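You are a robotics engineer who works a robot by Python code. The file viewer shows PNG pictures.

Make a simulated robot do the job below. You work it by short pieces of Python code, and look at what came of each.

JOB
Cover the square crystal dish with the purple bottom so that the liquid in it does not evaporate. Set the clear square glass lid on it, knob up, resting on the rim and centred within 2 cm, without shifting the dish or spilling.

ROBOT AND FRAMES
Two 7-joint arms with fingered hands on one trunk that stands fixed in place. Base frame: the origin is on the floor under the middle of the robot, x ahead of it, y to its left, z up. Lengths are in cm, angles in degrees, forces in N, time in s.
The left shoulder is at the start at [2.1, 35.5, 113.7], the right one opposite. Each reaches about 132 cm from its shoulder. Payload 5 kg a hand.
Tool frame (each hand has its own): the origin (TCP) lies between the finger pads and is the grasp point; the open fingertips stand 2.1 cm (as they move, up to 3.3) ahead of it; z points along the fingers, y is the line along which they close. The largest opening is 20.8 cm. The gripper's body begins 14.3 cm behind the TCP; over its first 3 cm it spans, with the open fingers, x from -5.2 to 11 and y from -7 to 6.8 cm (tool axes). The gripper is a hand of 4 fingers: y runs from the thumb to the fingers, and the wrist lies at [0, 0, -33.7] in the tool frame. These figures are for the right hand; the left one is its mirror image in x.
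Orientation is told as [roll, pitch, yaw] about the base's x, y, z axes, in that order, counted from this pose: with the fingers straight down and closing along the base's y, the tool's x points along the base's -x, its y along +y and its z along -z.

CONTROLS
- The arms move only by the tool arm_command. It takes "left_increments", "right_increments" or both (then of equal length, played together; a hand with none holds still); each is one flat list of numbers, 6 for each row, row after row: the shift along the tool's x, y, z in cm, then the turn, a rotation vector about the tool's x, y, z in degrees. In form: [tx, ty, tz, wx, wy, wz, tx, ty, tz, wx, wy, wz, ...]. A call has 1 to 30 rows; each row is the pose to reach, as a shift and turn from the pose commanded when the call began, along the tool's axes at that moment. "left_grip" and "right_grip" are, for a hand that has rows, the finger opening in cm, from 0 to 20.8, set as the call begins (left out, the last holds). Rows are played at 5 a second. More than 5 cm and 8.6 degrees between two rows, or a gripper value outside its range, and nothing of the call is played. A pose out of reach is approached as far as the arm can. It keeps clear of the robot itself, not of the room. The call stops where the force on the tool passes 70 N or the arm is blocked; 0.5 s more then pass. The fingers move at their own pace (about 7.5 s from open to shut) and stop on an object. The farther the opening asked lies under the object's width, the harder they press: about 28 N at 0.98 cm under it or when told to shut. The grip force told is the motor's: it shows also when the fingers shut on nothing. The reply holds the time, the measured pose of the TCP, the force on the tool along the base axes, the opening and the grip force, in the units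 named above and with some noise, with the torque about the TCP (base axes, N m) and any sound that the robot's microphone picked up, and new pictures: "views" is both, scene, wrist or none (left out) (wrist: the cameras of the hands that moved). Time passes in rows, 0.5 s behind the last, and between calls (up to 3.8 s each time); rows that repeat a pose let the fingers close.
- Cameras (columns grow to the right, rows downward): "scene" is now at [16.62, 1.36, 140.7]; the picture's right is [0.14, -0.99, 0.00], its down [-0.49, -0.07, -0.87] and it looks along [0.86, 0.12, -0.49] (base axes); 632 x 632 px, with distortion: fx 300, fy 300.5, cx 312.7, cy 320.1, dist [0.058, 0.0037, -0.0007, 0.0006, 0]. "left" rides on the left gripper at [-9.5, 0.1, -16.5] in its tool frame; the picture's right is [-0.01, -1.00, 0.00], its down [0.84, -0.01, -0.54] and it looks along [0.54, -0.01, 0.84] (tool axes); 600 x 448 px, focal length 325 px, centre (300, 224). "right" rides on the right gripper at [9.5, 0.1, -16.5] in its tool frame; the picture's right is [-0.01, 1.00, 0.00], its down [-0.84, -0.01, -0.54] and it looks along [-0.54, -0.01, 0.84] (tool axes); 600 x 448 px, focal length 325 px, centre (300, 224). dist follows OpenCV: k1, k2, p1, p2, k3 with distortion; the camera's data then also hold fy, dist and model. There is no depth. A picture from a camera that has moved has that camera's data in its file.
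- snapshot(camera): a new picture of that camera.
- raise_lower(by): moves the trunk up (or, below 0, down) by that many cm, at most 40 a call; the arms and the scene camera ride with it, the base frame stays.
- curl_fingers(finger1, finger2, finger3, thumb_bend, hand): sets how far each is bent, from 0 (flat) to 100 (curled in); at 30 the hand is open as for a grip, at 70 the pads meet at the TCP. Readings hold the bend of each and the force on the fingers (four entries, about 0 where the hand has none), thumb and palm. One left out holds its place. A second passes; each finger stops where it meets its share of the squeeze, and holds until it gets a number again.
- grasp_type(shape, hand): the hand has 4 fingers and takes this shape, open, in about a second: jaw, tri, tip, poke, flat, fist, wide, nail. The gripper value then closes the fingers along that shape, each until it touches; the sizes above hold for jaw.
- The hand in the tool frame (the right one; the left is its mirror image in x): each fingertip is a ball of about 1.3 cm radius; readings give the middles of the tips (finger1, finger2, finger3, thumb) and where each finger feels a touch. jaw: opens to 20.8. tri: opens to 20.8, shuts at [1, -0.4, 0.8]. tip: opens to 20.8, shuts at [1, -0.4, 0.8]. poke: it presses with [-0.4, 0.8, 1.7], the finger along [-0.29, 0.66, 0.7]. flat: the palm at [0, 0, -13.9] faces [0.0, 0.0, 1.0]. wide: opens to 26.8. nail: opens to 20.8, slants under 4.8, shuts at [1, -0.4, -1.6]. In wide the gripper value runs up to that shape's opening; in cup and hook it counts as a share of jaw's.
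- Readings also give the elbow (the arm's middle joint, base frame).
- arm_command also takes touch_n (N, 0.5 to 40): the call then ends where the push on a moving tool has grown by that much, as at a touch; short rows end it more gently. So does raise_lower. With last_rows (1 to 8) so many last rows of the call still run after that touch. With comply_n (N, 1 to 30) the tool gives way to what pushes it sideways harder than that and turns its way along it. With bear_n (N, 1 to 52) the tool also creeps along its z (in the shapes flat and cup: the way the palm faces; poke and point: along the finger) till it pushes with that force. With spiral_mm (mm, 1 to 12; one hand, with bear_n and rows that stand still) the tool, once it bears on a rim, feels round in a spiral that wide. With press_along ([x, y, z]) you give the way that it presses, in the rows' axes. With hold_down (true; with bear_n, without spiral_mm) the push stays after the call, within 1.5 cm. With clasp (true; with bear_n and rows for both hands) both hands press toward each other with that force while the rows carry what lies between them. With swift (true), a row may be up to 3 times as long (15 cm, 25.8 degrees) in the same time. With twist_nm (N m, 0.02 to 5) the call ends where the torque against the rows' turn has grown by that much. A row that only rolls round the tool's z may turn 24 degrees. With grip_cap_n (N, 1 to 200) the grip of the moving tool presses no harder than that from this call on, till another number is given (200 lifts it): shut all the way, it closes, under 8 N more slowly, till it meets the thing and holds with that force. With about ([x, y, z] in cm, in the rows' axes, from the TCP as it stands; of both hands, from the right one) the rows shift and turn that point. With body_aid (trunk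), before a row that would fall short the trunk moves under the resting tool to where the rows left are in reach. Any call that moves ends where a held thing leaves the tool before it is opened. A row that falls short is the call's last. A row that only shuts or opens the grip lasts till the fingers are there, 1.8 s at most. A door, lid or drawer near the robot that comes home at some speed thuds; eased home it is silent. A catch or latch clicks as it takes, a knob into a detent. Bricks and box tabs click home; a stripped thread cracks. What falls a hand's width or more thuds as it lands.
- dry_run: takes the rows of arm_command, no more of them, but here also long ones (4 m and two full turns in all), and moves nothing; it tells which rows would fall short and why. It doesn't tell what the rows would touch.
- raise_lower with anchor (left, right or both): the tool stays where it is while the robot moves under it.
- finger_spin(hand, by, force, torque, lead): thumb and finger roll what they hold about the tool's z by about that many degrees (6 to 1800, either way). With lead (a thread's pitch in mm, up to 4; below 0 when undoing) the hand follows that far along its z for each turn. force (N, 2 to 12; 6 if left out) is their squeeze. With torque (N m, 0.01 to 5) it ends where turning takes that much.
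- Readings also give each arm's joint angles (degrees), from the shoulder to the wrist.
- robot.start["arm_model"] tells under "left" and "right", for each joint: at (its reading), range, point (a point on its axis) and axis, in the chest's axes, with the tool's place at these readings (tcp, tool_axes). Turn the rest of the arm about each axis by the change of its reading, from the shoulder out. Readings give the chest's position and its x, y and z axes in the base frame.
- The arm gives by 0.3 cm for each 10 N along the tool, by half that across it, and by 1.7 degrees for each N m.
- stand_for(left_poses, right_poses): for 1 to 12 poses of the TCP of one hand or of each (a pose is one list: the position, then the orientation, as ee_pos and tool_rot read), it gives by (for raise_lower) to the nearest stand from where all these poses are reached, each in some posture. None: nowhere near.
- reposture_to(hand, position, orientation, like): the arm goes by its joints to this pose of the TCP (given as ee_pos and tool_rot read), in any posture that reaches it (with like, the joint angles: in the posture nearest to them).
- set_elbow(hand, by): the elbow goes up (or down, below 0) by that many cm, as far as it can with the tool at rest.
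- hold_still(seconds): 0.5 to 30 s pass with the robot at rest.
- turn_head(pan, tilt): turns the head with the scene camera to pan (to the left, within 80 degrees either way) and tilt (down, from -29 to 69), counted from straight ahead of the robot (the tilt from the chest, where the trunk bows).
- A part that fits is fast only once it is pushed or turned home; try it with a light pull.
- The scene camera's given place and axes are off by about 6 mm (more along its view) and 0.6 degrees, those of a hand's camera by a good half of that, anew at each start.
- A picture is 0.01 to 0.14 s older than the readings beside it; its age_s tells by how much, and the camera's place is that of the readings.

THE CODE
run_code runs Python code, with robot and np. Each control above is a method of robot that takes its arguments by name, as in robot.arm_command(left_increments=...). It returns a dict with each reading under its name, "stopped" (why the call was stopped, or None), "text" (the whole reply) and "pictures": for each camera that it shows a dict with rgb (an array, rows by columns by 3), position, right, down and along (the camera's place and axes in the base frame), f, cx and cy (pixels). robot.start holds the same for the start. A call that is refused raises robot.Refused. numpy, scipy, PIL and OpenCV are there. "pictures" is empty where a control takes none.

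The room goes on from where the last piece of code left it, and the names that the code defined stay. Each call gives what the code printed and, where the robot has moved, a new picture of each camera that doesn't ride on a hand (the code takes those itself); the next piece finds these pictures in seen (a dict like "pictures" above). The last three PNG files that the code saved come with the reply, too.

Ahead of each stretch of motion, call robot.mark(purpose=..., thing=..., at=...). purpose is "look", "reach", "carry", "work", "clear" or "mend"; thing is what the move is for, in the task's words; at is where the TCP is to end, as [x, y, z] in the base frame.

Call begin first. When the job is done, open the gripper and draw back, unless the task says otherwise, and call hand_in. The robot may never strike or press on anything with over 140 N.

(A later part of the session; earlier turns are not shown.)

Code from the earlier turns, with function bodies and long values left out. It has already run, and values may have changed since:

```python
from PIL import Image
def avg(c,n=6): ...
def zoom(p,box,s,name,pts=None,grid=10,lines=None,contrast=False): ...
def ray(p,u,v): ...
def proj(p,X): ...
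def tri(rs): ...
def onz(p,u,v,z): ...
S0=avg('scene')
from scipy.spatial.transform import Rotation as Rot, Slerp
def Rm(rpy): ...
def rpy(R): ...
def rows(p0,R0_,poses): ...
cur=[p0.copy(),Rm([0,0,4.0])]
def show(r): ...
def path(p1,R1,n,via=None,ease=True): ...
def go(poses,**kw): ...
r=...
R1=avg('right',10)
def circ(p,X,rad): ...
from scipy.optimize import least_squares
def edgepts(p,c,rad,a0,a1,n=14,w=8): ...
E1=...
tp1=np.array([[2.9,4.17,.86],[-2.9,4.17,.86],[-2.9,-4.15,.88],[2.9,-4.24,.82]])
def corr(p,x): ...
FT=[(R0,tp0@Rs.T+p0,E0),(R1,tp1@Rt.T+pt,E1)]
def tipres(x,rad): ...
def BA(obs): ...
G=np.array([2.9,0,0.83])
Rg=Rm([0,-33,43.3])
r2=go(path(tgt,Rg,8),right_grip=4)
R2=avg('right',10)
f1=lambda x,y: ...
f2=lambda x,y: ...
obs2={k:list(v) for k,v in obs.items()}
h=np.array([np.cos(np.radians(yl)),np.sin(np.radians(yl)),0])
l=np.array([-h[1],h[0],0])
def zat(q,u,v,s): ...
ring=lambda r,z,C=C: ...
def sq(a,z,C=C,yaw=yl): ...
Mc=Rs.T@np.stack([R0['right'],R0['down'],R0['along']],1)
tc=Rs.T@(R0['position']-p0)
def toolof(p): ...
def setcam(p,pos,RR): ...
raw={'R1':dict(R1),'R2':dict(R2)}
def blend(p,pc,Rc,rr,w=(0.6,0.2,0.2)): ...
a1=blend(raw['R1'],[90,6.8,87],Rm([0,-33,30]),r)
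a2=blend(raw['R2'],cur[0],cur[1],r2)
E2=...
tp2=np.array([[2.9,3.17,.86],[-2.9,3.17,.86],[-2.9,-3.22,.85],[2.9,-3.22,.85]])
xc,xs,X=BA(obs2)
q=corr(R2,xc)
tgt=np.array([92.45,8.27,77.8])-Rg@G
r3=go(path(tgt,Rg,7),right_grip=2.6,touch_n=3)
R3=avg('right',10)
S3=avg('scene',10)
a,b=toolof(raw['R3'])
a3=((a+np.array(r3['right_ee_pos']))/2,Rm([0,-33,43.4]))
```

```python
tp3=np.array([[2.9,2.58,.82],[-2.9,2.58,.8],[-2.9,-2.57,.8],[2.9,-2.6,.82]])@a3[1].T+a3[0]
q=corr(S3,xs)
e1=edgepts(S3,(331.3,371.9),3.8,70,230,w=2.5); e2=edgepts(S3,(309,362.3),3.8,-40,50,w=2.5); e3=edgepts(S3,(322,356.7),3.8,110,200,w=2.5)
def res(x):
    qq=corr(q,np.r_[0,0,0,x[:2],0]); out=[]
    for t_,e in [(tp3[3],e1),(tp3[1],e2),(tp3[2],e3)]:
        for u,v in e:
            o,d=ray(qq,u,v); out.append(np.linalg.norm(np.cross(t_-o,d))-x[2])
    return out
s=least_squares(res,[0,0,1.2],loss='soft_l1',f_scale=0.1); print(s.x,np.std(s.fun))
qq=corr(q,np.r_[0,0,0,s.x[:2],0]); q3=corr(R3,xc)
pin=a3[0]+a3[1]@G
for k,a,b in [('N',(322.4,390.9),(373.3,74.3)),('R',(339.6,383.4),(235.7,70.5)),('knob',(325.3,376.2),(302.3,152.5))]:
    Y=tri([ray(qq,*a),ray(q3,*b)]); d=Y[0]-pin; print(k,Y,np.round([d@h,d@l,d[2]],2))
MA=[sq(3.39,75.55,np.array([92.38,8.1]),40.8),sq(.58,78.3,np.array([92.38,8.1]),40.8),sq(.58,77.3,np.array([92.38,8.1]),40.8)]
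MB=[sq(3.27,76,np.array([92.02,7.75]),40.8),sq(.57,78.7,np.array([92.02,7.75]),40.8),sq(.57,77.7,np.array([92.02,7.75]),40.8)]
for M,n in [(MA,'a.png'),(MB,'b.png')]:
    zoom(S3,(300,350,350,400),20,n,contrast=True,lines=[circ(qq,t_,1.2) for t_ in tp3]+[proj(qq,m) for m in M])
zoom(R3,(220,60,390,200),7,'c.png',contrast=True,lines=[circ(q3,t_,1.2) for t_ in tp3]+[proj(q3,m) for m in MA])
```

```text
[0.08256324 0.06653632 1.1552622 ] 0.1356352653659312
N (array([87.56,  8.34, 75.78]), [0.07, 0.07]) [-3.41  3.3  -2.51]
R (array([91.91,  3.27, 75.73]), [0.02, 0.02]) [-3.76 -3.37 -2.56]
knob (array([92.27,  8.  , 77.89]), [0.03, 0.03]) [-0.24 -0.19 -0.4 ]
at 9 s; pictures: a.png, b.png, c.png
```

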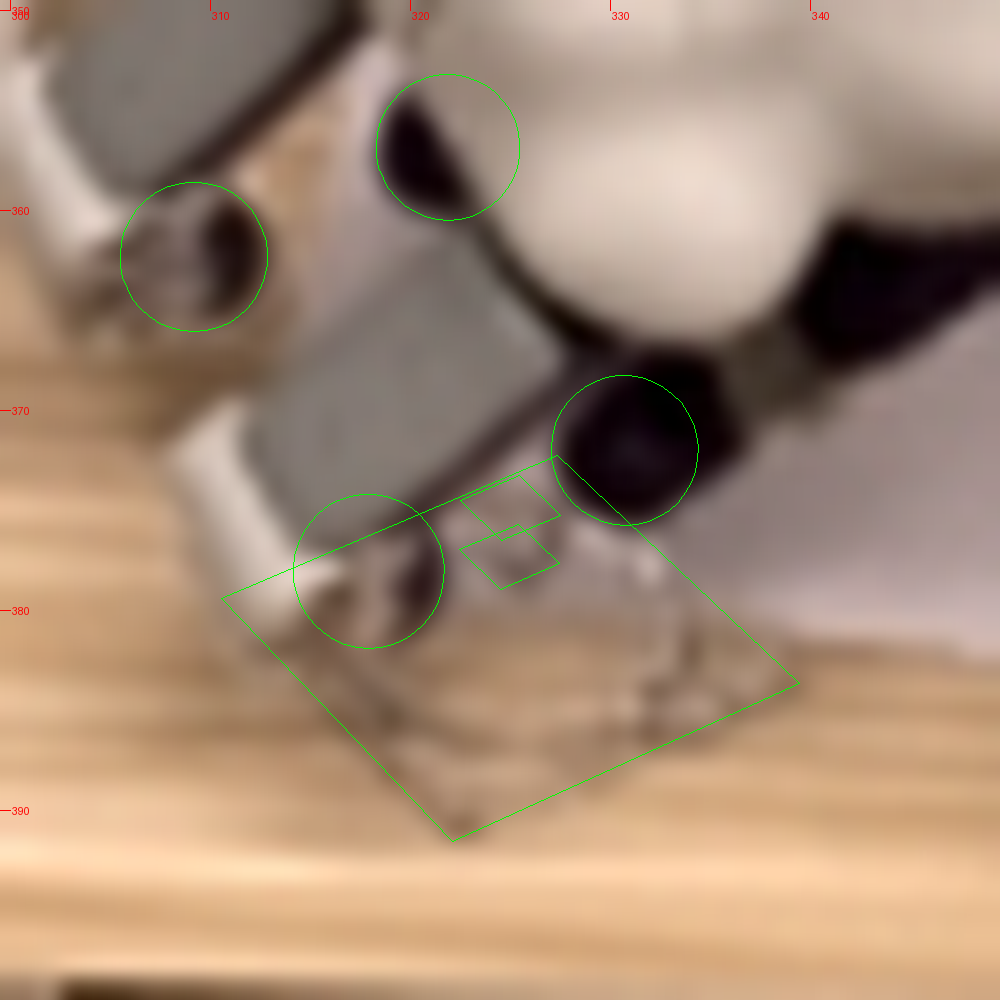

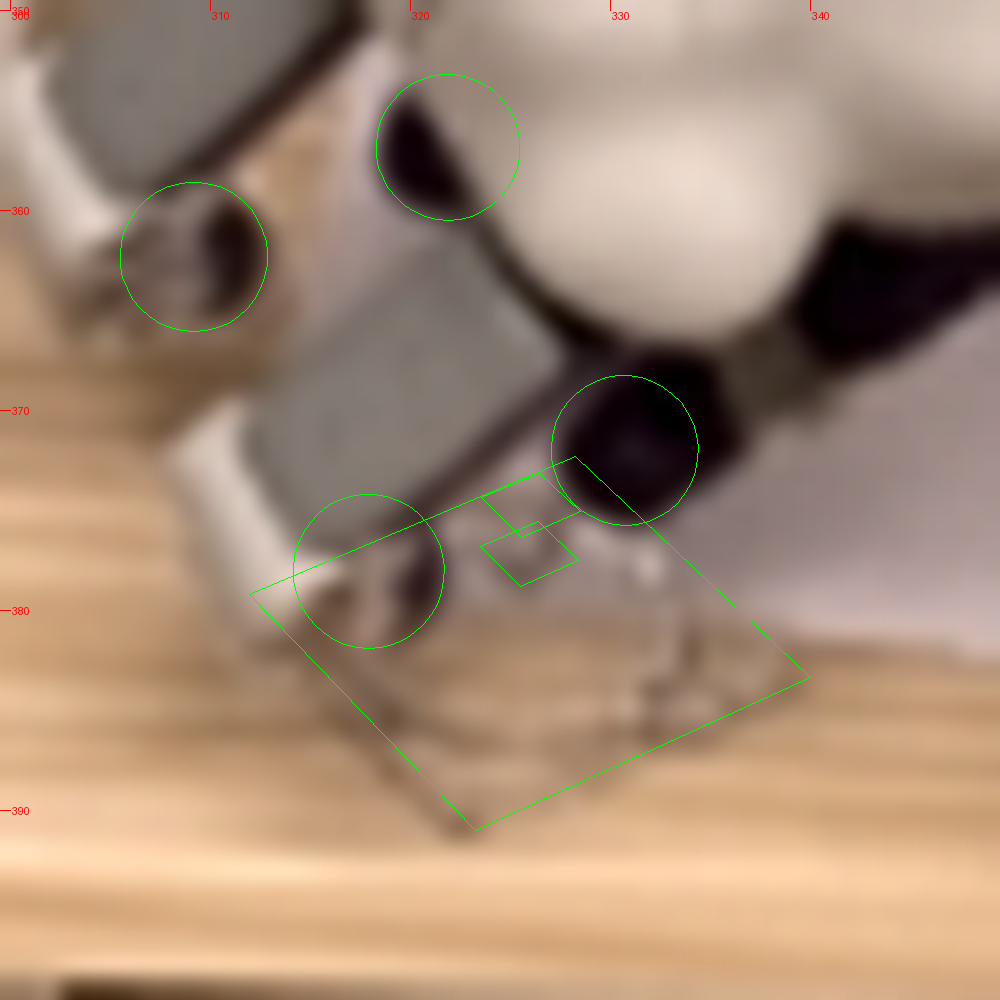

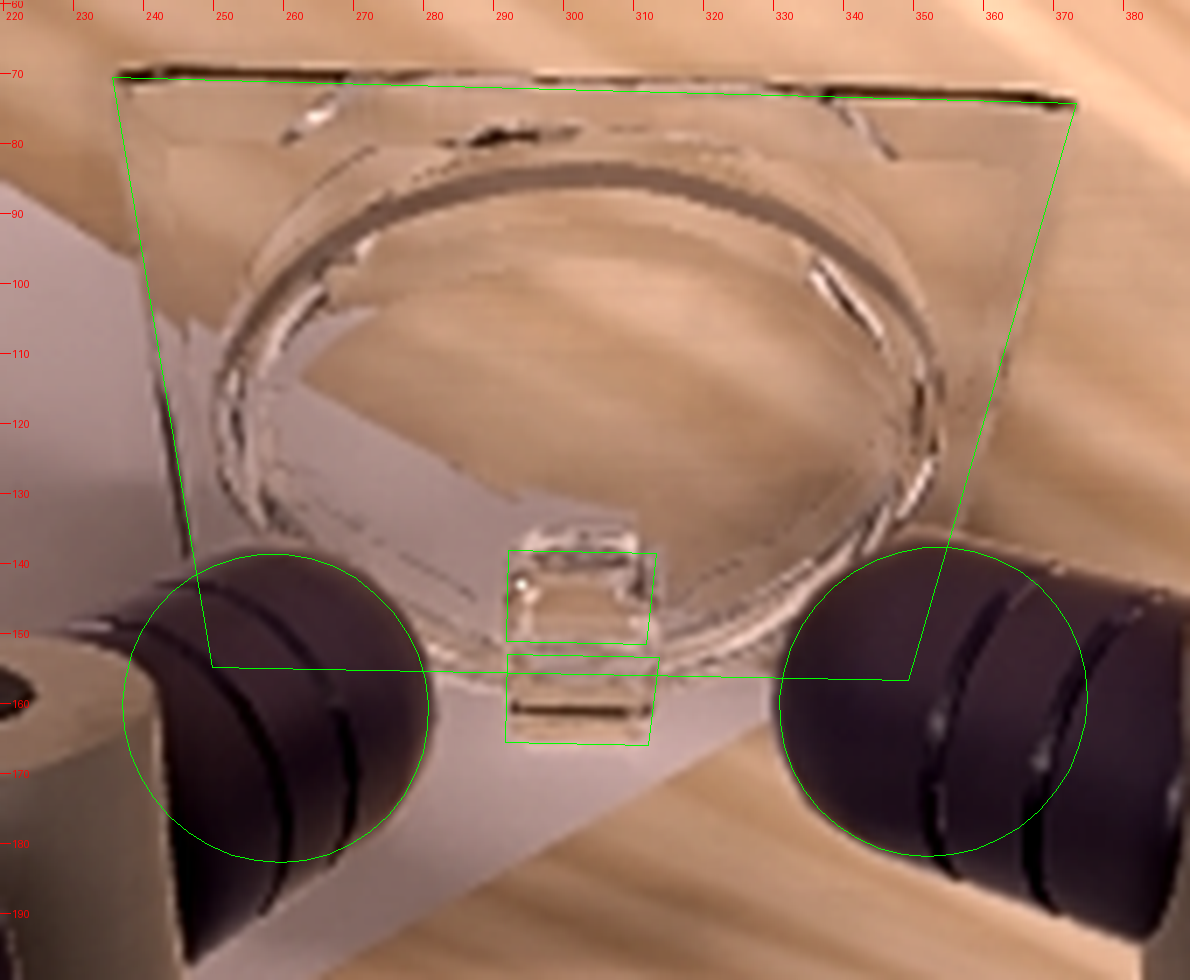

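```python
cur[0],cur[1]=a3[0].copy(),Rg
Rg2=Rm([0,-33,41.0])
tgt=pin-0.2*h-0.19*l+np.array([0,0,-0.17])-Rg2@G
robot.mark(purpose='reach',thing='clear square glass lid',at=tgt.round(1).tolist())
r4=go(path(tgt,Rg2,3),right_grip=1.9)
R4=avg('right',8)
print(tgt,toolof(R4)[0],rpy(toolof(R4)[1]))
zoom(R4,(220,60,390,200),7,'a.png',contrast=True)
```

```text
stopped None
time: 10.3
right_ee_pos: [93.83, 9.35, 80.67]
right_tool_rot: [0.0, -33.0, 40.8]
right_ft_force: [-0.9, 0.8, 5.8]
right_torque: [0.01, 0.17, -0.02]
right_opening: 1.66
right_finger_force: 4.2
right_shape: tip
right_bend: [70.0, 71.0, 71.0, 66.0]
right_finger forces: [9.1, 0.1, 0.0, 0.0, 3.9, 0.0]
right_fingertips: [[2.92, 1.43, 0.46], [-2.91, 1.15, 0.54], [-2.89, -1.3, 0.43], [2.98, -2.03, 0.77]]
right_touch: [[3.51, 0.82, 1.59], -, -, [2.88, -0.95, 0.79]]
right_joint angles: [89.8, 10.4, -95.8, 69.7, -100.5, 53.3, 112.9]
right_elbow: [53.0, -40.91, 113.37]
right joints allow a turn about the tool's z of: [60.0, -280.0]
chest position: [0.09, 0.08, 114.26]
[93.78904969  9.32800819 80.39392962] [93.92334591  9.26830821 80.77477682] [  0.19921156 -33.18621053  40.78240636]
at 10 s; pictures: scene, a.png
```

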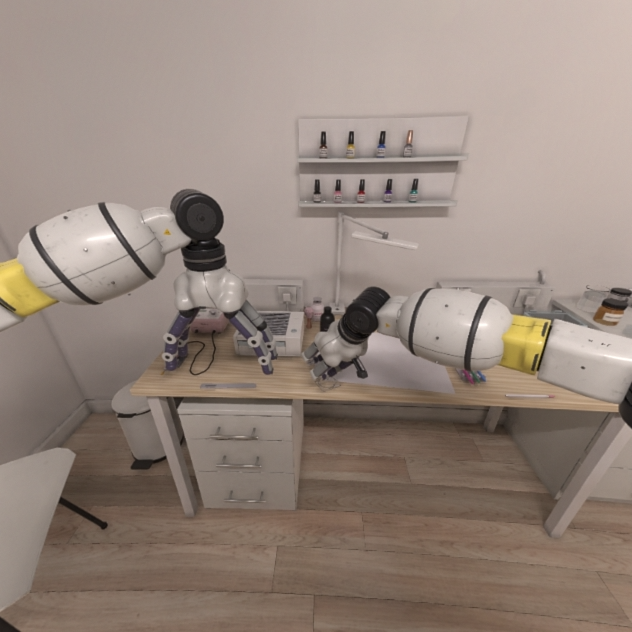

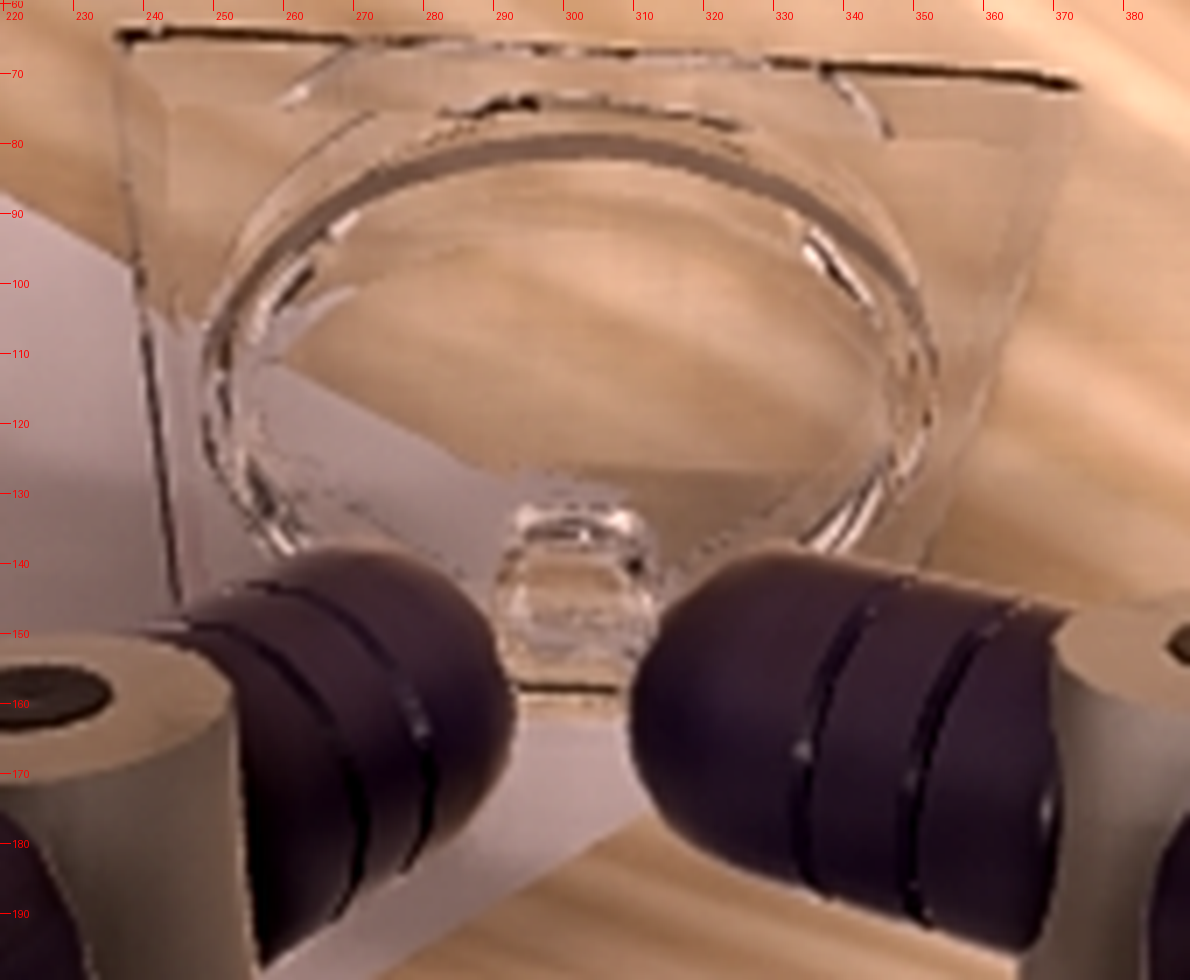

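```python
raw['R4']=dict(R4)
a,b=toolof(raw['R4']); a4=((a+np.array(r4['right_ee_pos']))/2,Rm([0.1,-33.1,40.8])); setcam(R4,*a4)
def lidfrom(p,uv,z):
    c=np.array([onz(corr(p,xc),*u,z) for u in uv]); e=c[0]-c[1]; n=np.array([e[1],-e[0],0])
    return ((c[0]+c[1])/2+n/2).round(2),np.linalg.norm(e).round(2),np.degrees(np.arctan2(n[1],n[0])).round(1)
for z in (75.55,75.8,76): print(z,lidfrom(R4,[(373.8,71.6),(235.8,64.6)],z))
print(a4[0]+a4[1]@G, cur[0]+cur[1]@G)
Rg3=Rm([0,-55,37]);Rd=Rm([0,-55,30])
print(robot.dry_run(right_increments=rows(cur[0],cur[1],[(np.array([92,7.6,78.5])-Rg3@G,Rg3),(np.array([107,6,85])-Rd@G,Rd),(np.array([107,6,81])-Rd@G,Rd)]))['text'])
print([ (np.array([92,7.6,78.2])+Rg3@(np.array(v)-G)).round(1) for v in ([11,0,-14.3],[12,0,-17],[0,0,-33.7],[5.6,7,-14],[5.6,-7,-14],[4.7,7,-7])])
```

```text
75.55 (array([92.38,  7.69, 75.55]), np.float64(6.78), np.float64(36.7))
75.8 (array([92.18,  7.52, 75.8 ]), np.float64(6.66), np.float64(36.7))
76 (array([92.02,  7.36, 76.  ]), np.float64(6.55), np.float64(36.6))
[92.37981307  8.01901296 78.44338725] [92.29465359  8.02894948 78.11837985]
every row is in reach
right fingertips at the last pose, as now bent (base frame): [[106.1, 7.0, 81.2], [109.0, 8.5, 85.9], [110.2, 6.5, 85.9], [107.9, 4.1, 81.0]]
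[array([78.4, -2.7, 80.2]), array([76.2, -4.3, 81. ]), array([ 70.7,  -8.4, 100.4]), array([76.8,  4.9, 84.5]), array([85.3, -6.2, 84.5]), array([81.8,  8.7, 81.2])]
at 10 s; pictures: scene
```

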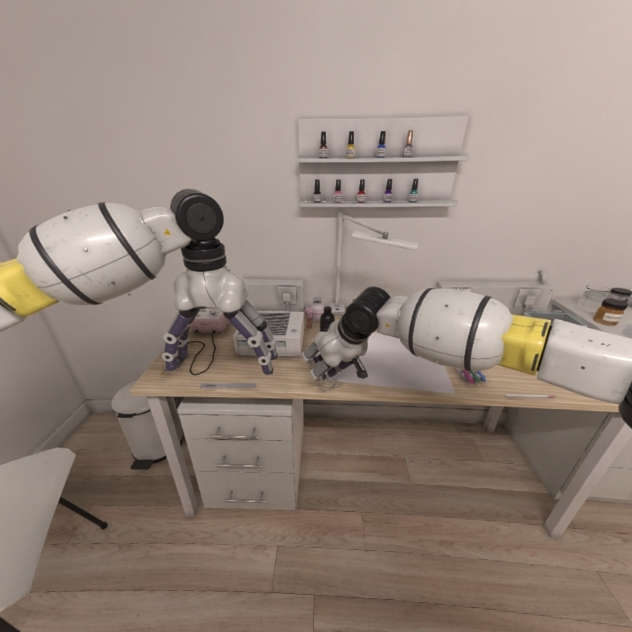

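```python
def ppath(P1,R1,n,P0=None,R0_=None,via=None):
    Ra=cur[1] if R0_ is None else R0_; Pa=cur[0]+cur[1]@G if P0 is None else np.array(P0,float); P1=np.array(P1,float)
    sl=Slerp([0,1],Rot.from_matrix([Ra,R1])); out=[]
    for i in range(1,n+1):
        t=i/n; s=t*t*(3-2*t); R=sl(s).as_matrix()
        P=Pa+(P1-Pa)*s if via is None else (1-s)**2*Pa+2*s*(1-s)*np.array(via)+s*s*P1
        out.append((P-R@G,R))
    return out
Pup=cur[0]+cur[1]@G+[0,0,0.55]
ps=[(Pup-[0,0,0.15]-cur[1]@G,cur[1]),(Pup-cur[1]@G,cur[1])]+ppath([92.15,7.5,78.7],Rg3,9,P0=Pup)
robot.mark(purpose='mend',thing='clear square glass lid',at=ps[-1][0].round(1).tolist())
r5=go(ps,right_grip=3.0)
R5=avg('right',8); raw['R5']=dict(R5); S5=avg('scene',8)
print(cur[0],toolof(R5)[0],rpy(toolof(R5)[1]))
Image.fromarray(R5['rgb']).resize((1200,896),Image.LANCZOS).save('a.png')
zoom(R5,(215,70,395,200),7,'b.png',contrast=True)
zoom(S5,(300,350,350,400),20,'c.png',contrast=True)
```

```text
stopped None
time: 13.0
right_ee_pos: [92.92, 7.98, 81.69]
right_tool_rot: [0.4, -54.9, 36.7]
right_ft_force: [0.8, -0.7, -0.4]
right_torque: [0.02, 0.01, 0.02]
right_opening: 2.94
right_finger_force: 0.0
right_shape: tip
right_bend: [64.0, 64.0, 64.0, 64.0]
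right_finger forces: [0.0, 0.1, 0.0, 0.0, 0.1, 0.0]
right_fingertips: [[2.98, 2.67, 0.85], [-2.95, 2.81, 0.84], [-2.88, -2.66, 0.85], [2.96, -2.76, 0.81]]
right_joint angles: [82.9, 21.4, -95.1, 89.1, -138.6, 39.5, 144.2]
right_elbow: [50.25, -50.6, 107.65]
right joints allow a turn about the tool's z of: [90.0, -360.0]
chest position: [0.13, -0.07, 114.26]
[92.93543843  8.09187031 81.55160937] [92.98010192  8.00851344 81.63596479] [  0.49778605 -55.14127842  36.74677477]
at 13 s; pictures: scene, a.png, b.png, c.png
```

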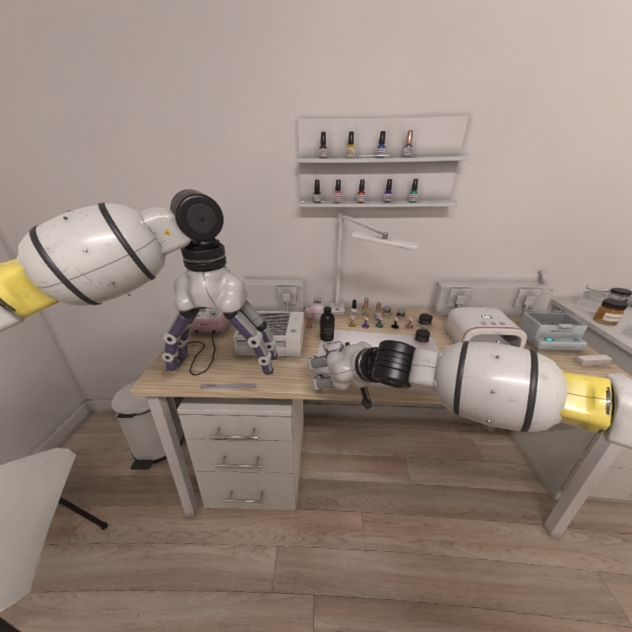

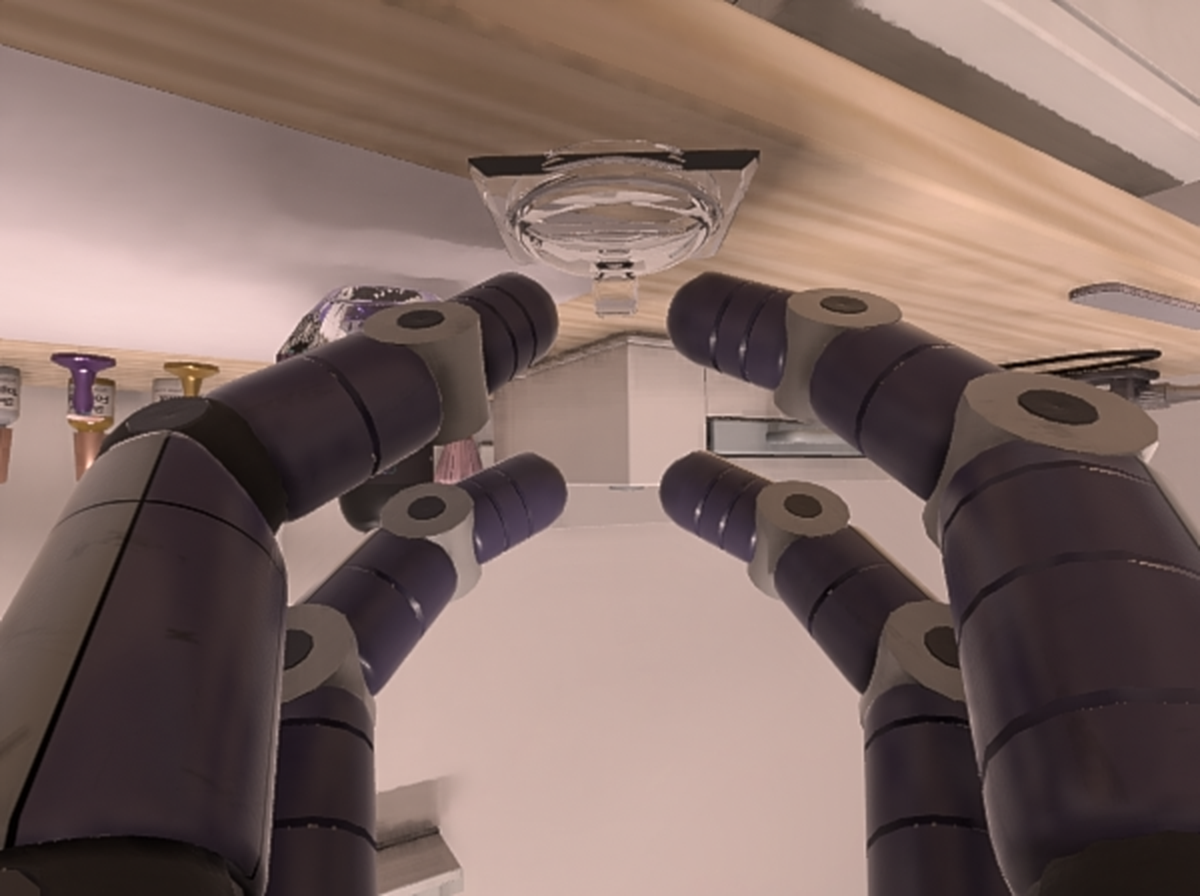

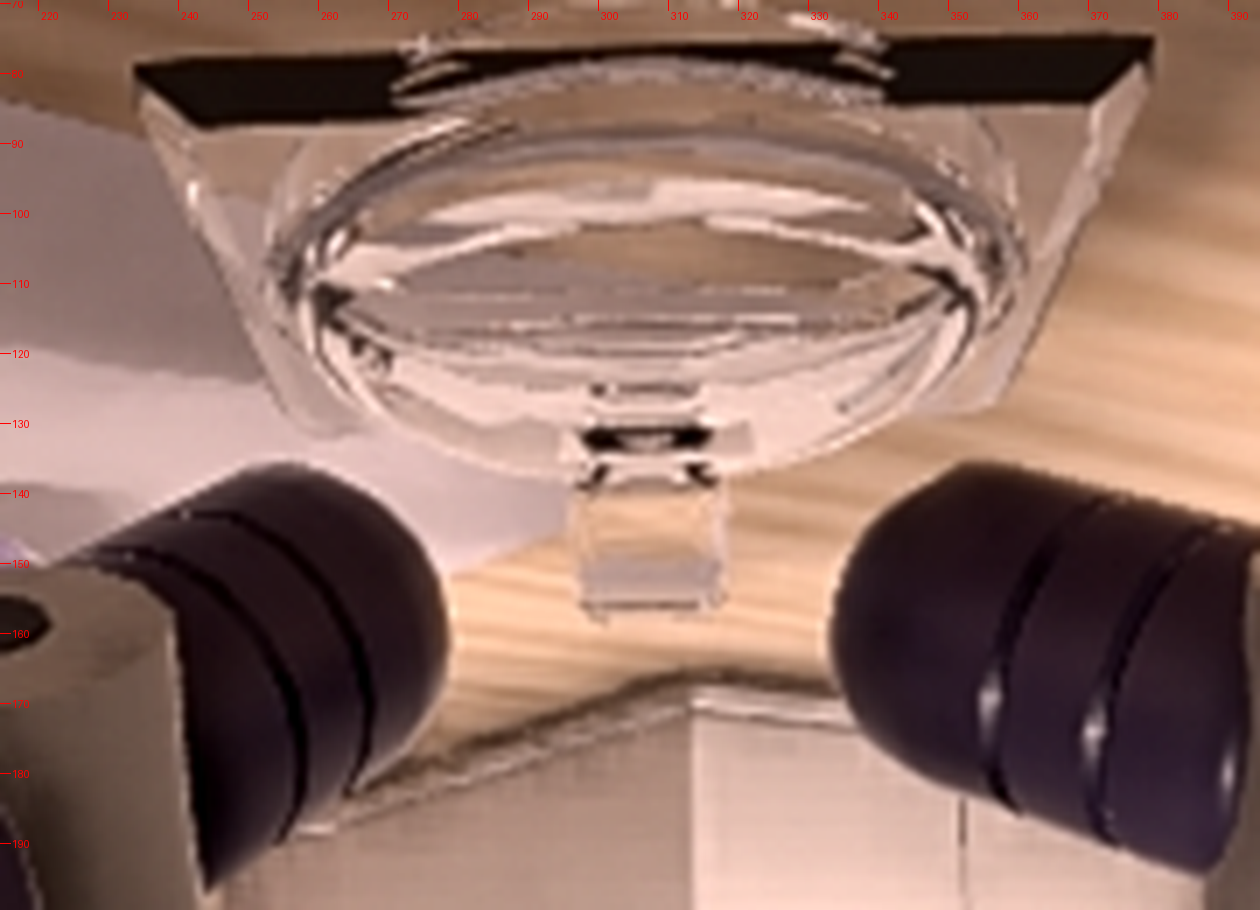

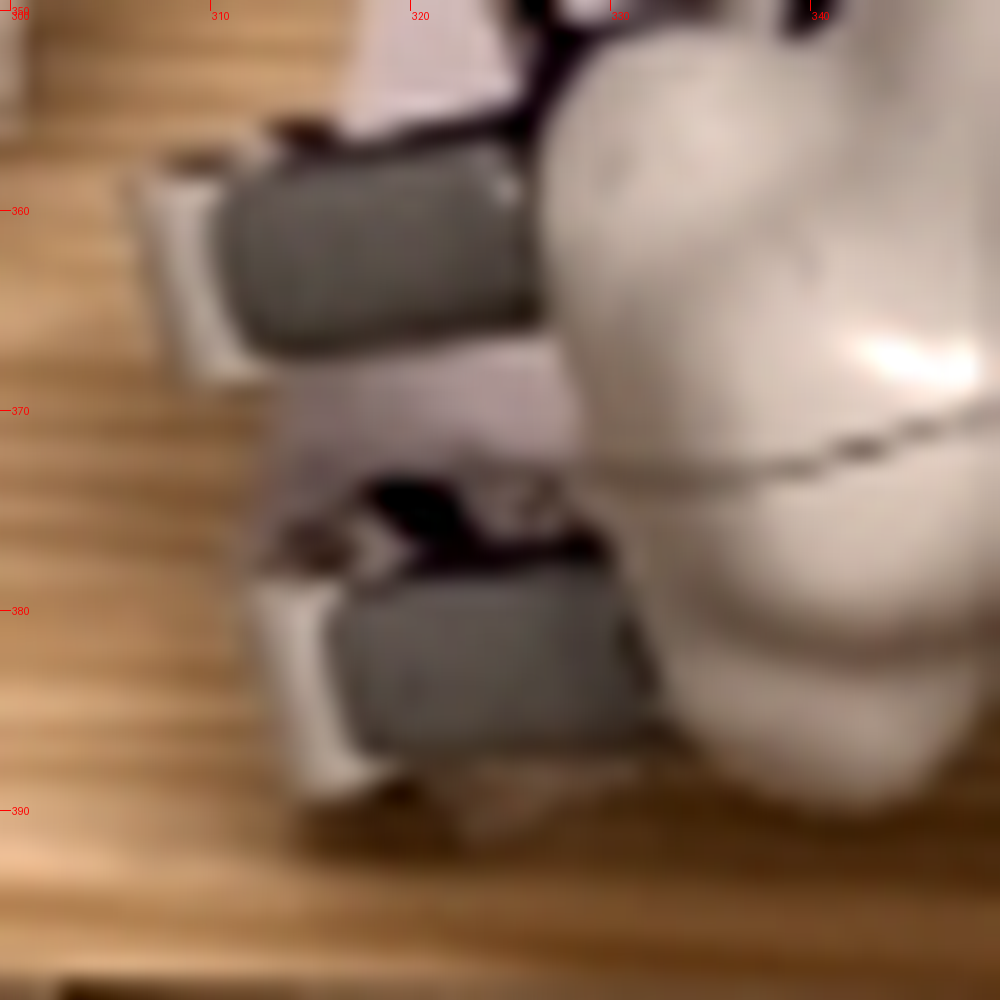

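```python
a5=blend(raw['R5'],cur[0],cur[1],r5,w=(0.34,.33,.33)); setcam(R5,*a5)
for z in (75.55,75.65,75.75,75.85,76): print(z,lidfrom(R5,[(379.5,74.8),(233.5,79)],z),lidfrom(R4,[(373.8,71.6),(235.8,64.6)],z)[1],lidfrom(R3,[(373.3,74.3),(235.7,70.5)],z)[1],lidfrom(R2,[(365.3,49.9),(238.3,51.2)],z)[1])
print(a5[0]+a5[1]@G)
tp5=np.array([[2.9,2.72,.84],[-2.9,2.72,.84],[-2.9,-2.72,.84],[2.9,-2.72,.84]])@a5[1].T+a5[0]
q5=corr(R5,xc)
zoom(R5,(215,55,395,200),7,'b.png',contrast=True,lines=[circ(q5,t_,1.25) for t_ in tp5])
```

```text
75.55 (array([92.44,  7.79, 75.55]), np.float64(6.82), np.float64(38.9)) 6.78 6.78 6.71
75.65 (array([92.26,  7.63, 75.65]), np.float64(6.72), np.float64(38.8)) 6.73 6.72 6.67
75.75 (array([92.06,  7.48, 75.75]), np.float64(6.64), np.float64(38.8)) 6.69 6.67 6.62
75.85 (array([91.87,  7.33, 75.85]), np.float64(6.54), np.float64(38.8)) 6.63 6.62 6.58
76 (array([91.58,  7.1 , 76.  ]), np.float64(6.41), np.float64(38.9)) 6.55 6.55 6.52
[92.15573273  7.4419195  78.77327649]
at 13 s; pictures: b.png
```

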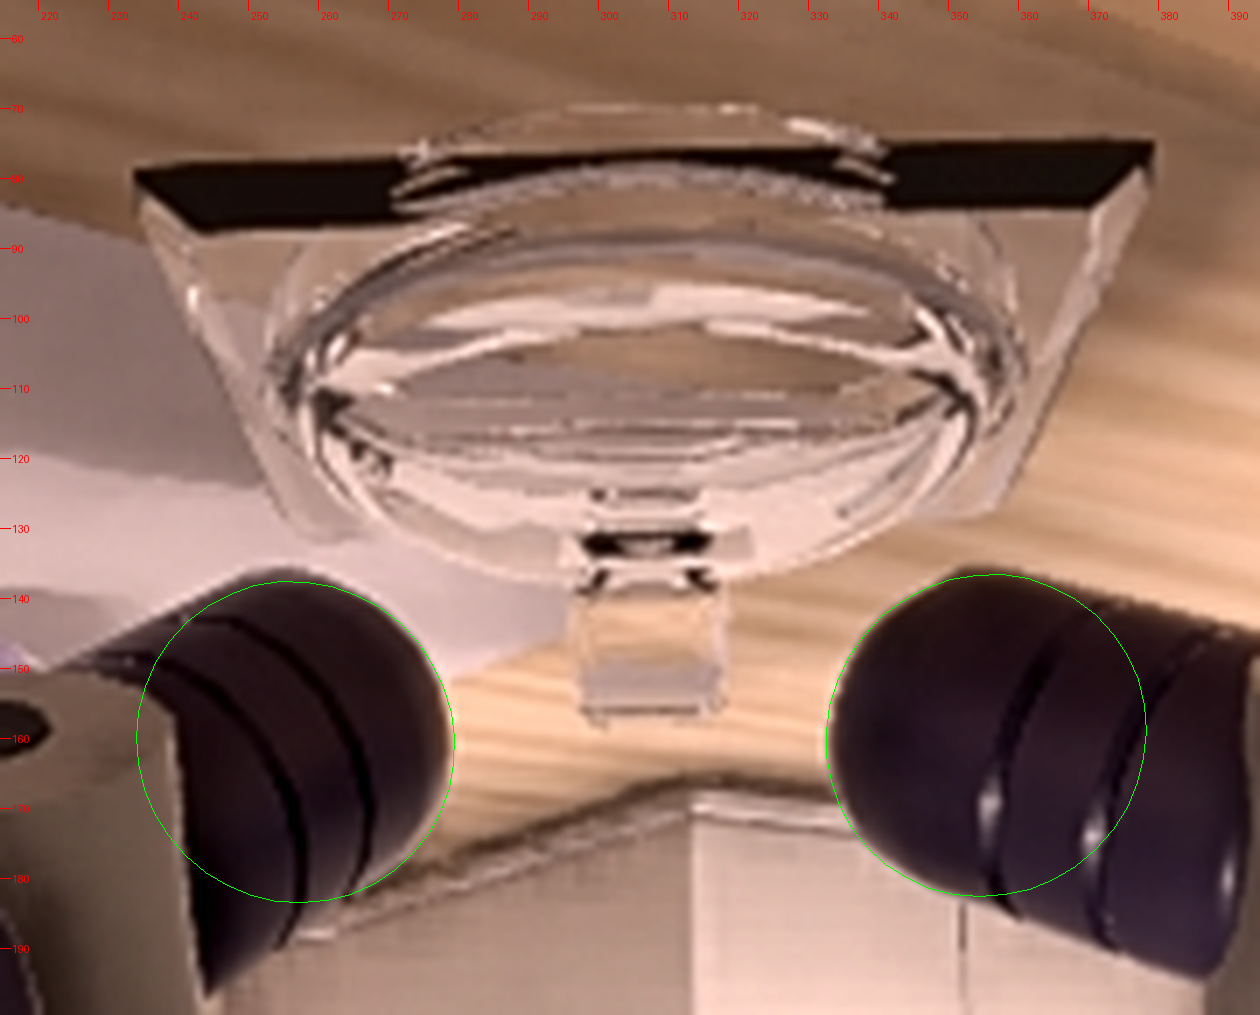

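```python
Rg4=Rm([0,-55,38.9])
Pnow=cur[0]+cur[1]@G; off=Pnow-(a5[0]+a5[1]@G)
ps=ppath(np.array([92.22,7.59,78.33])+off,Rg4,3)
robot.mark(purpose='reach',thing='clear square glass lid',at=ps[-1][0].round(1).tolist())
r6=go(ps,right_grip=2.3)
R6=avg('right',4); zoom(R6,(215,65,395,200),6,'a.png',contrast=True)
if max(r6['right_finger forces'])<2.5:
    r7=go([ps[-1]]*3,right_grip=0,grip_cap_n=7)
    R7=avg('right',6); raw['R7']=dict(R7); zoom(R7,(215,65,395,200),6,'b.png',contrast=True)
    print(cur[0],toolof(R7)[0])
```

```text
stopped None
time: 14.0
right_ee_pos: [92.94, 8.15, 81.11]
right_tool_rot: [0.3, -54.9, 38.6]
right_ft_force: [0.0, -0.6, -0.1]
right_torque: [0.03, 0.04, 0.02]
right_opening: 2.32
right_finger_force: 0.0
right_shape: tip
right_bend: [67.0, 68.0, 67.0, 65.0]
right_finger forces: [0.0, 0.0, 0.1, 0.0, 0.0, 0.0]
right_fingertips: [[2.89, 2.12, 0.63], [-2.87, 2.01, 0.65], [-2.93, -2.12, 0.68], [3.08, -2.21, 0.73]]
right_joint angles: [83.1, 21.5, -95.7, 88.3, -136.8, 37.3, 141.6]
right_elbow: [50.57, -50.91, 107.89]
right joints allow a turn about the tool's z of: [90.0, -360.0]
chest position: [0.13, -0.05, 114.26]
stopped None
time: 15.8
right_ee_pos: [92.92, 8.13, 81.16]
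right_tool_rot: [0.3, -55.0, 38.5]
right_ft_force: [-0.3, 0.1, 0.4]
right_mean force: [-0.12, 0.13, 0.93]
right_torque: [0.03, -0.01, 0.0]
right_opening: 0.47
right_finger_force: 3.4
right_shape: tip
right_bend: [68.0, 71.0, 70.0, 69.0]
right_finger forces: [5.4, 0.1, 0.0, 0.0, 4.0, 0.0]
right_fingertips: [[2.88, 1.71, 0.84], [-2.9, 1.11, 0.8], [-2.89, -1.24, 0.76], [2.94, -1.62, 0.86]]
right_touch: [[3.31, 1.02, 1.45], -, -, [2.95, -0.62, 0.88]]
right_joint angles: [83.1, 21.6, -95.7, 88.3, -136.7, 37.3, 141.7]
right_elbow: [50.57, -50.91, 107.89]
right joints allow a turn about the tool's z of: [90.0, -360.0]
chest position: [0.12, -0.05, 114.26]
[92.97965032  8.26566676 81.10833288] [93.14083882  8.20495479 81.32212072]
at 16 s; pictures: scene, a.png, b.png
```

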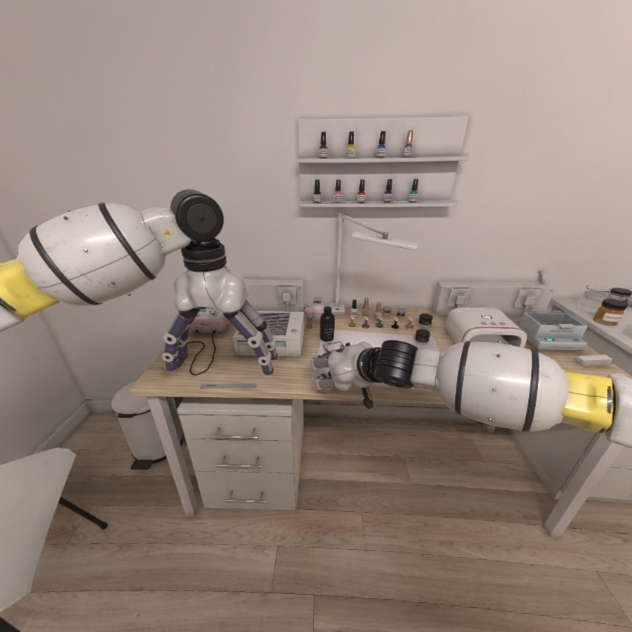

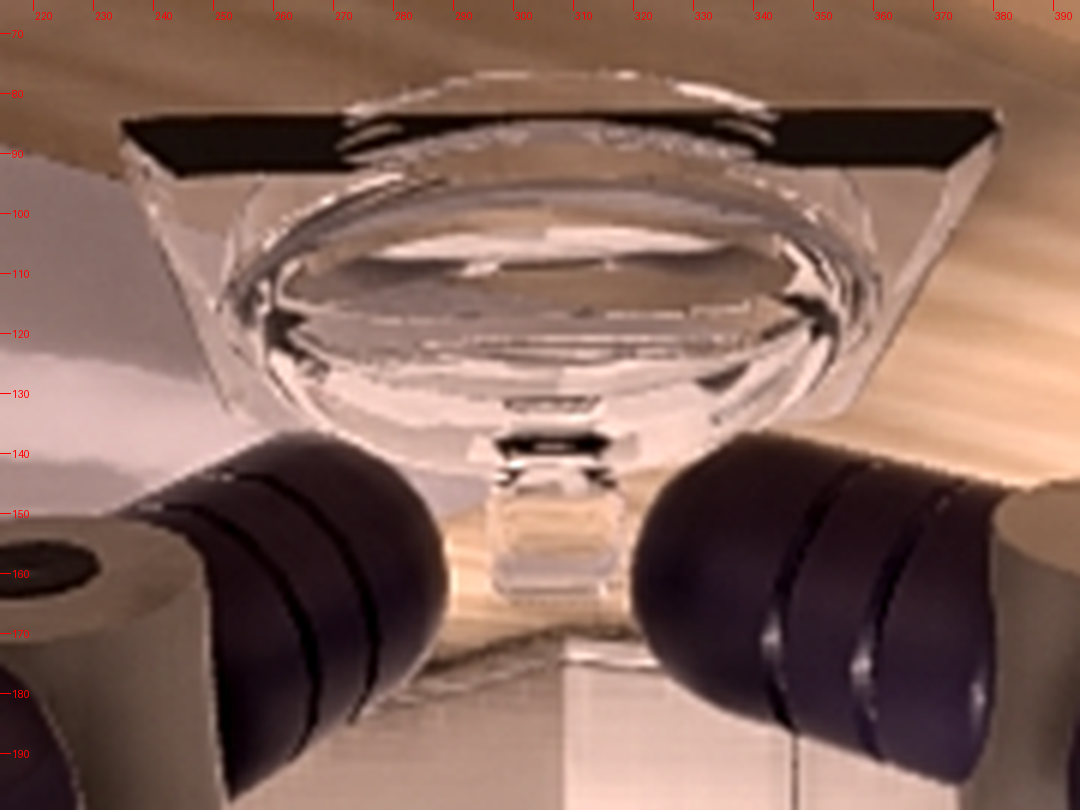

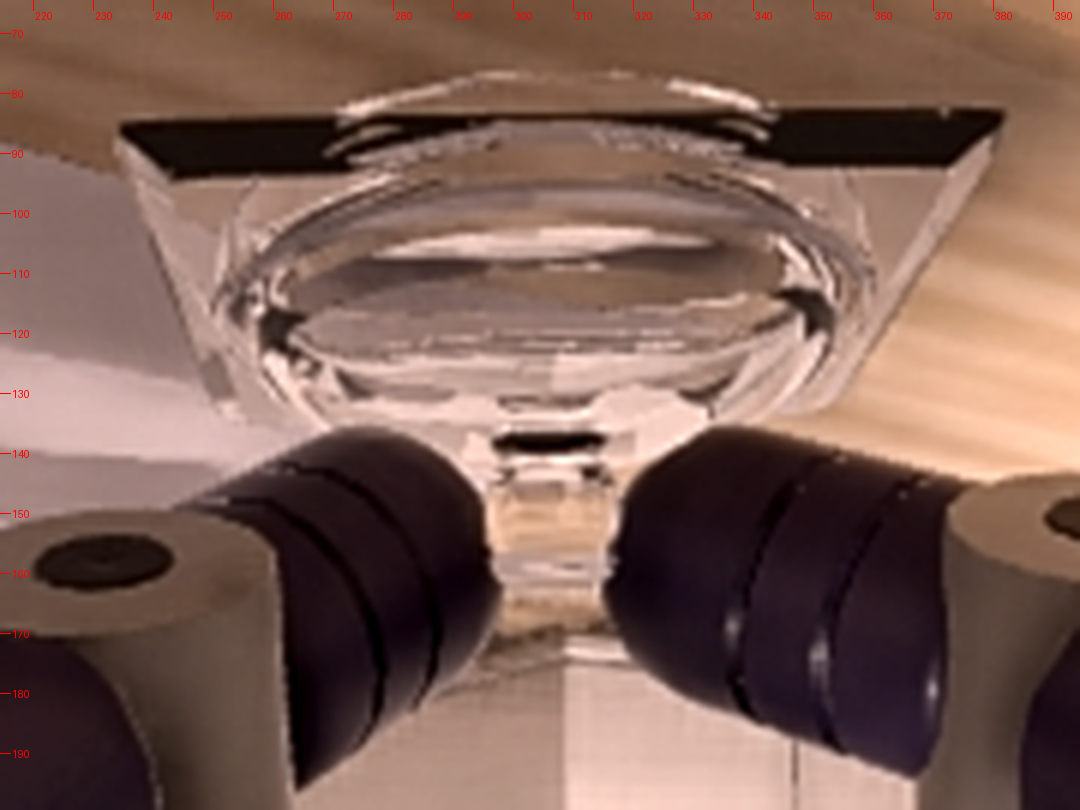

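```python
Pg=cur[0]+cur[1]@G
ps=ppath(Pg+[0,0,2.0],Rg4,5)
robot.mark(purpose='carry',thing='clear square glass lid',at=ps[-1][0].round(1).tolist())
r8=go(ps)
R8=avg('right',6); raw['R8']=dict(R8); zoom(R8,(215,65,395,200),6,'b.png',contrast=True)
Image.fromarray(R8['rgb']).resize((1200,896),Image.LANCZOS).save('a.png')
print(cur[0],toolof(R8)[0])
```

```text
stopped None
time: 17.1
right_ee_pos: [92.99, 8.19, 83.05]
right_tool_rot: [0.4, -55.0, 38.7]
right_ft_force: [-0.5, -0.6, 0.1]
right_torque: [0.0, 0.02, 0.03]
right_opening: 0.48
right_finger_force: 3.3
right_shape: tip
right_bend: [68.0, 71.0, 70.0, 69.0]
right_finger forces: [3.7, 0.0, 0.0, 0.0, 3.6, 0.0]
right_fingertips: [[2.88, 1.71, 0.84], [-2.9, 1.11, 0.8], [-2.89, -1.24, 0.76], [2.94, -1.62, 0.86]]
right_touch: [[3.05, 0.65, 0.97], -, -, [3.05, -0.56, 0.93]]
right_joint angles: [84.7, 21.6, -95.7, 88.9, -135.1, 38.0, 141.3]
right_elbow: [50.56, -50.96, 109.25]
right joints allow a turn about the tool's z of: [90.0, -360.0]
chest position: [0.13, -0.05, 114.25]
[92.97965032  8.26566676 83.10833288] [93.14341134  8.20296695 83.20346673]
at 17 s; pictures: scene, b.png, a.png
```

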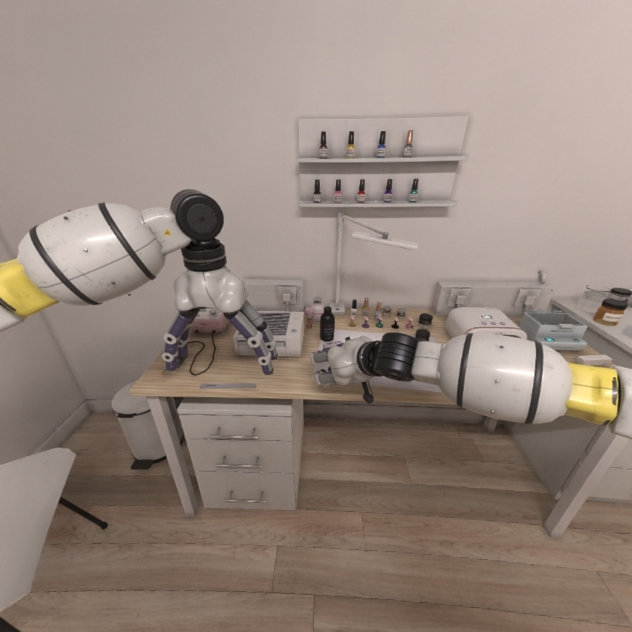

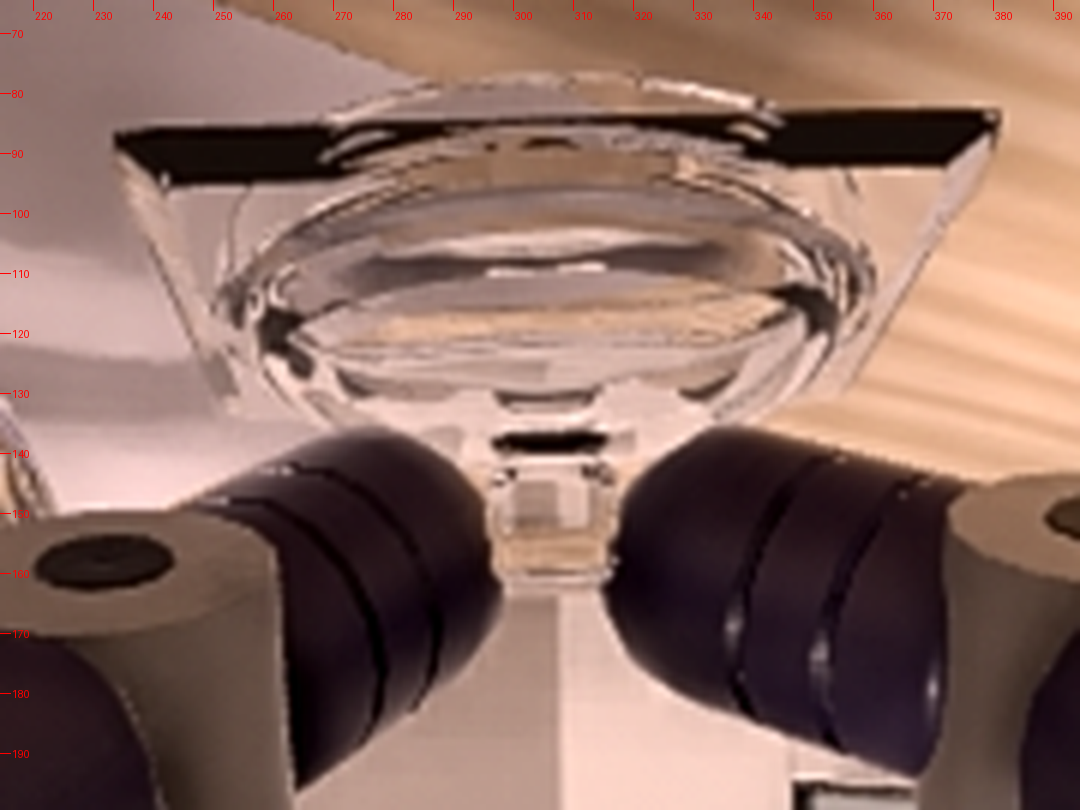

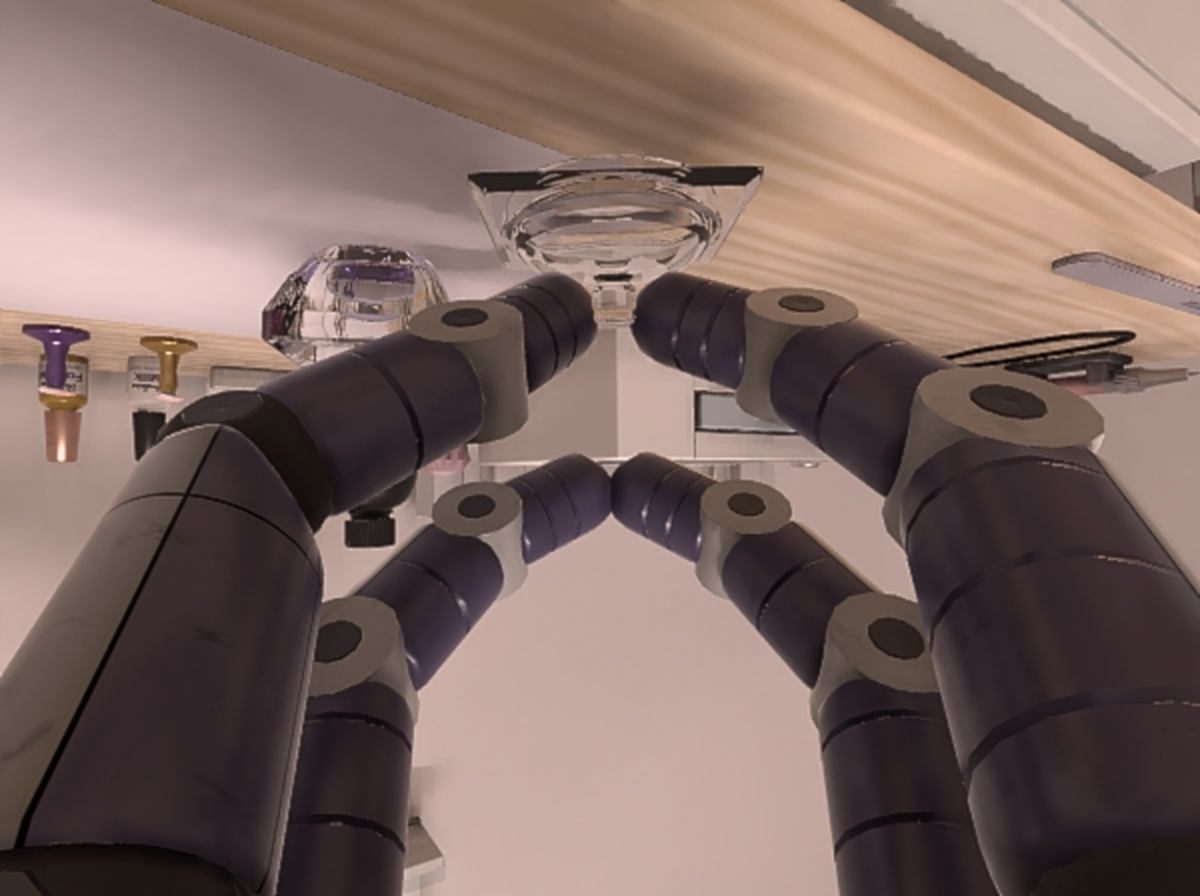

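```python
ps=ppath([95,7.6,86],Rm([0,-55,37]),10,via=[92.3,7.65,84.5])
robot.mark(purpose='carry',thing='clear square glass lid',at=ps[-1][0].round(1).tolist())
c8=(cur[0].copy(),cur[1].copy())
r9=go(ps)
R9=avg('right',10); raw['R9']=dict(R9)
setcam(R8,*blend(raw['R8'],*c8,r8,w=(.34,.33,.33)))
a9=blend(raw['R9'],cur[0],cur[1],r9,w=(.34,.33,.33)); setcam(R9,*a9)
Image.fromarray(R9['rgb']).resize((1200,896),Image.LANCZOS).save('a.png')
zoom(R9,(115,50,235,140),10,'b.png',contrast=True)
zoom(R8,(120,110,240,200),10,'c.png',contrast=True)
print(cur[0],toolof(raw['R9'])[0])
```

```text
stopped None
time: 19.6
right_ee_pos: [95.89, 8.18, 88.75]
right_tool_rot: [0.1, -54.9, 37.1]
right_ft_force: [0.1, 0.0, -1.7]
right_torque: [-0.01, -0.03, 0.0]
right_opening: 0.48
right_finger_force: 2.4
right_shape: tip
right_bend: [68.0, 71.0, 70.0, 69.0]
right_finger forces: [3.7, 0.0, 0.0, 0.0, 3.5, 0.0]
right_fingertips: [[2.88, 1.71, 0.84], [-2.9, 1.11, 0.8], [-2.89, -1.24, 0.76], [2.94, -1.62, 0.86]]
right_touch: [[3.0, 0.74, 0.99], -, -, [3.05, -0.55, 0.9]]
right_joint angles: [89.4, 20.2, -95.5, 85.9, -128.4, 39.4, 138.6]
right_elbow: [51.17, -49.64, 113.18]
right joints allow a turn about the tool's z of: [90.0, -360.0]
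chest position: [0.08, -0.19, 113.97]
[95.78543843  8.19187031 88.85160937] [95.94985599  8.06968026 88.81684943]
at 20 s; pictures: scene, a.png, b.png, c.png
```

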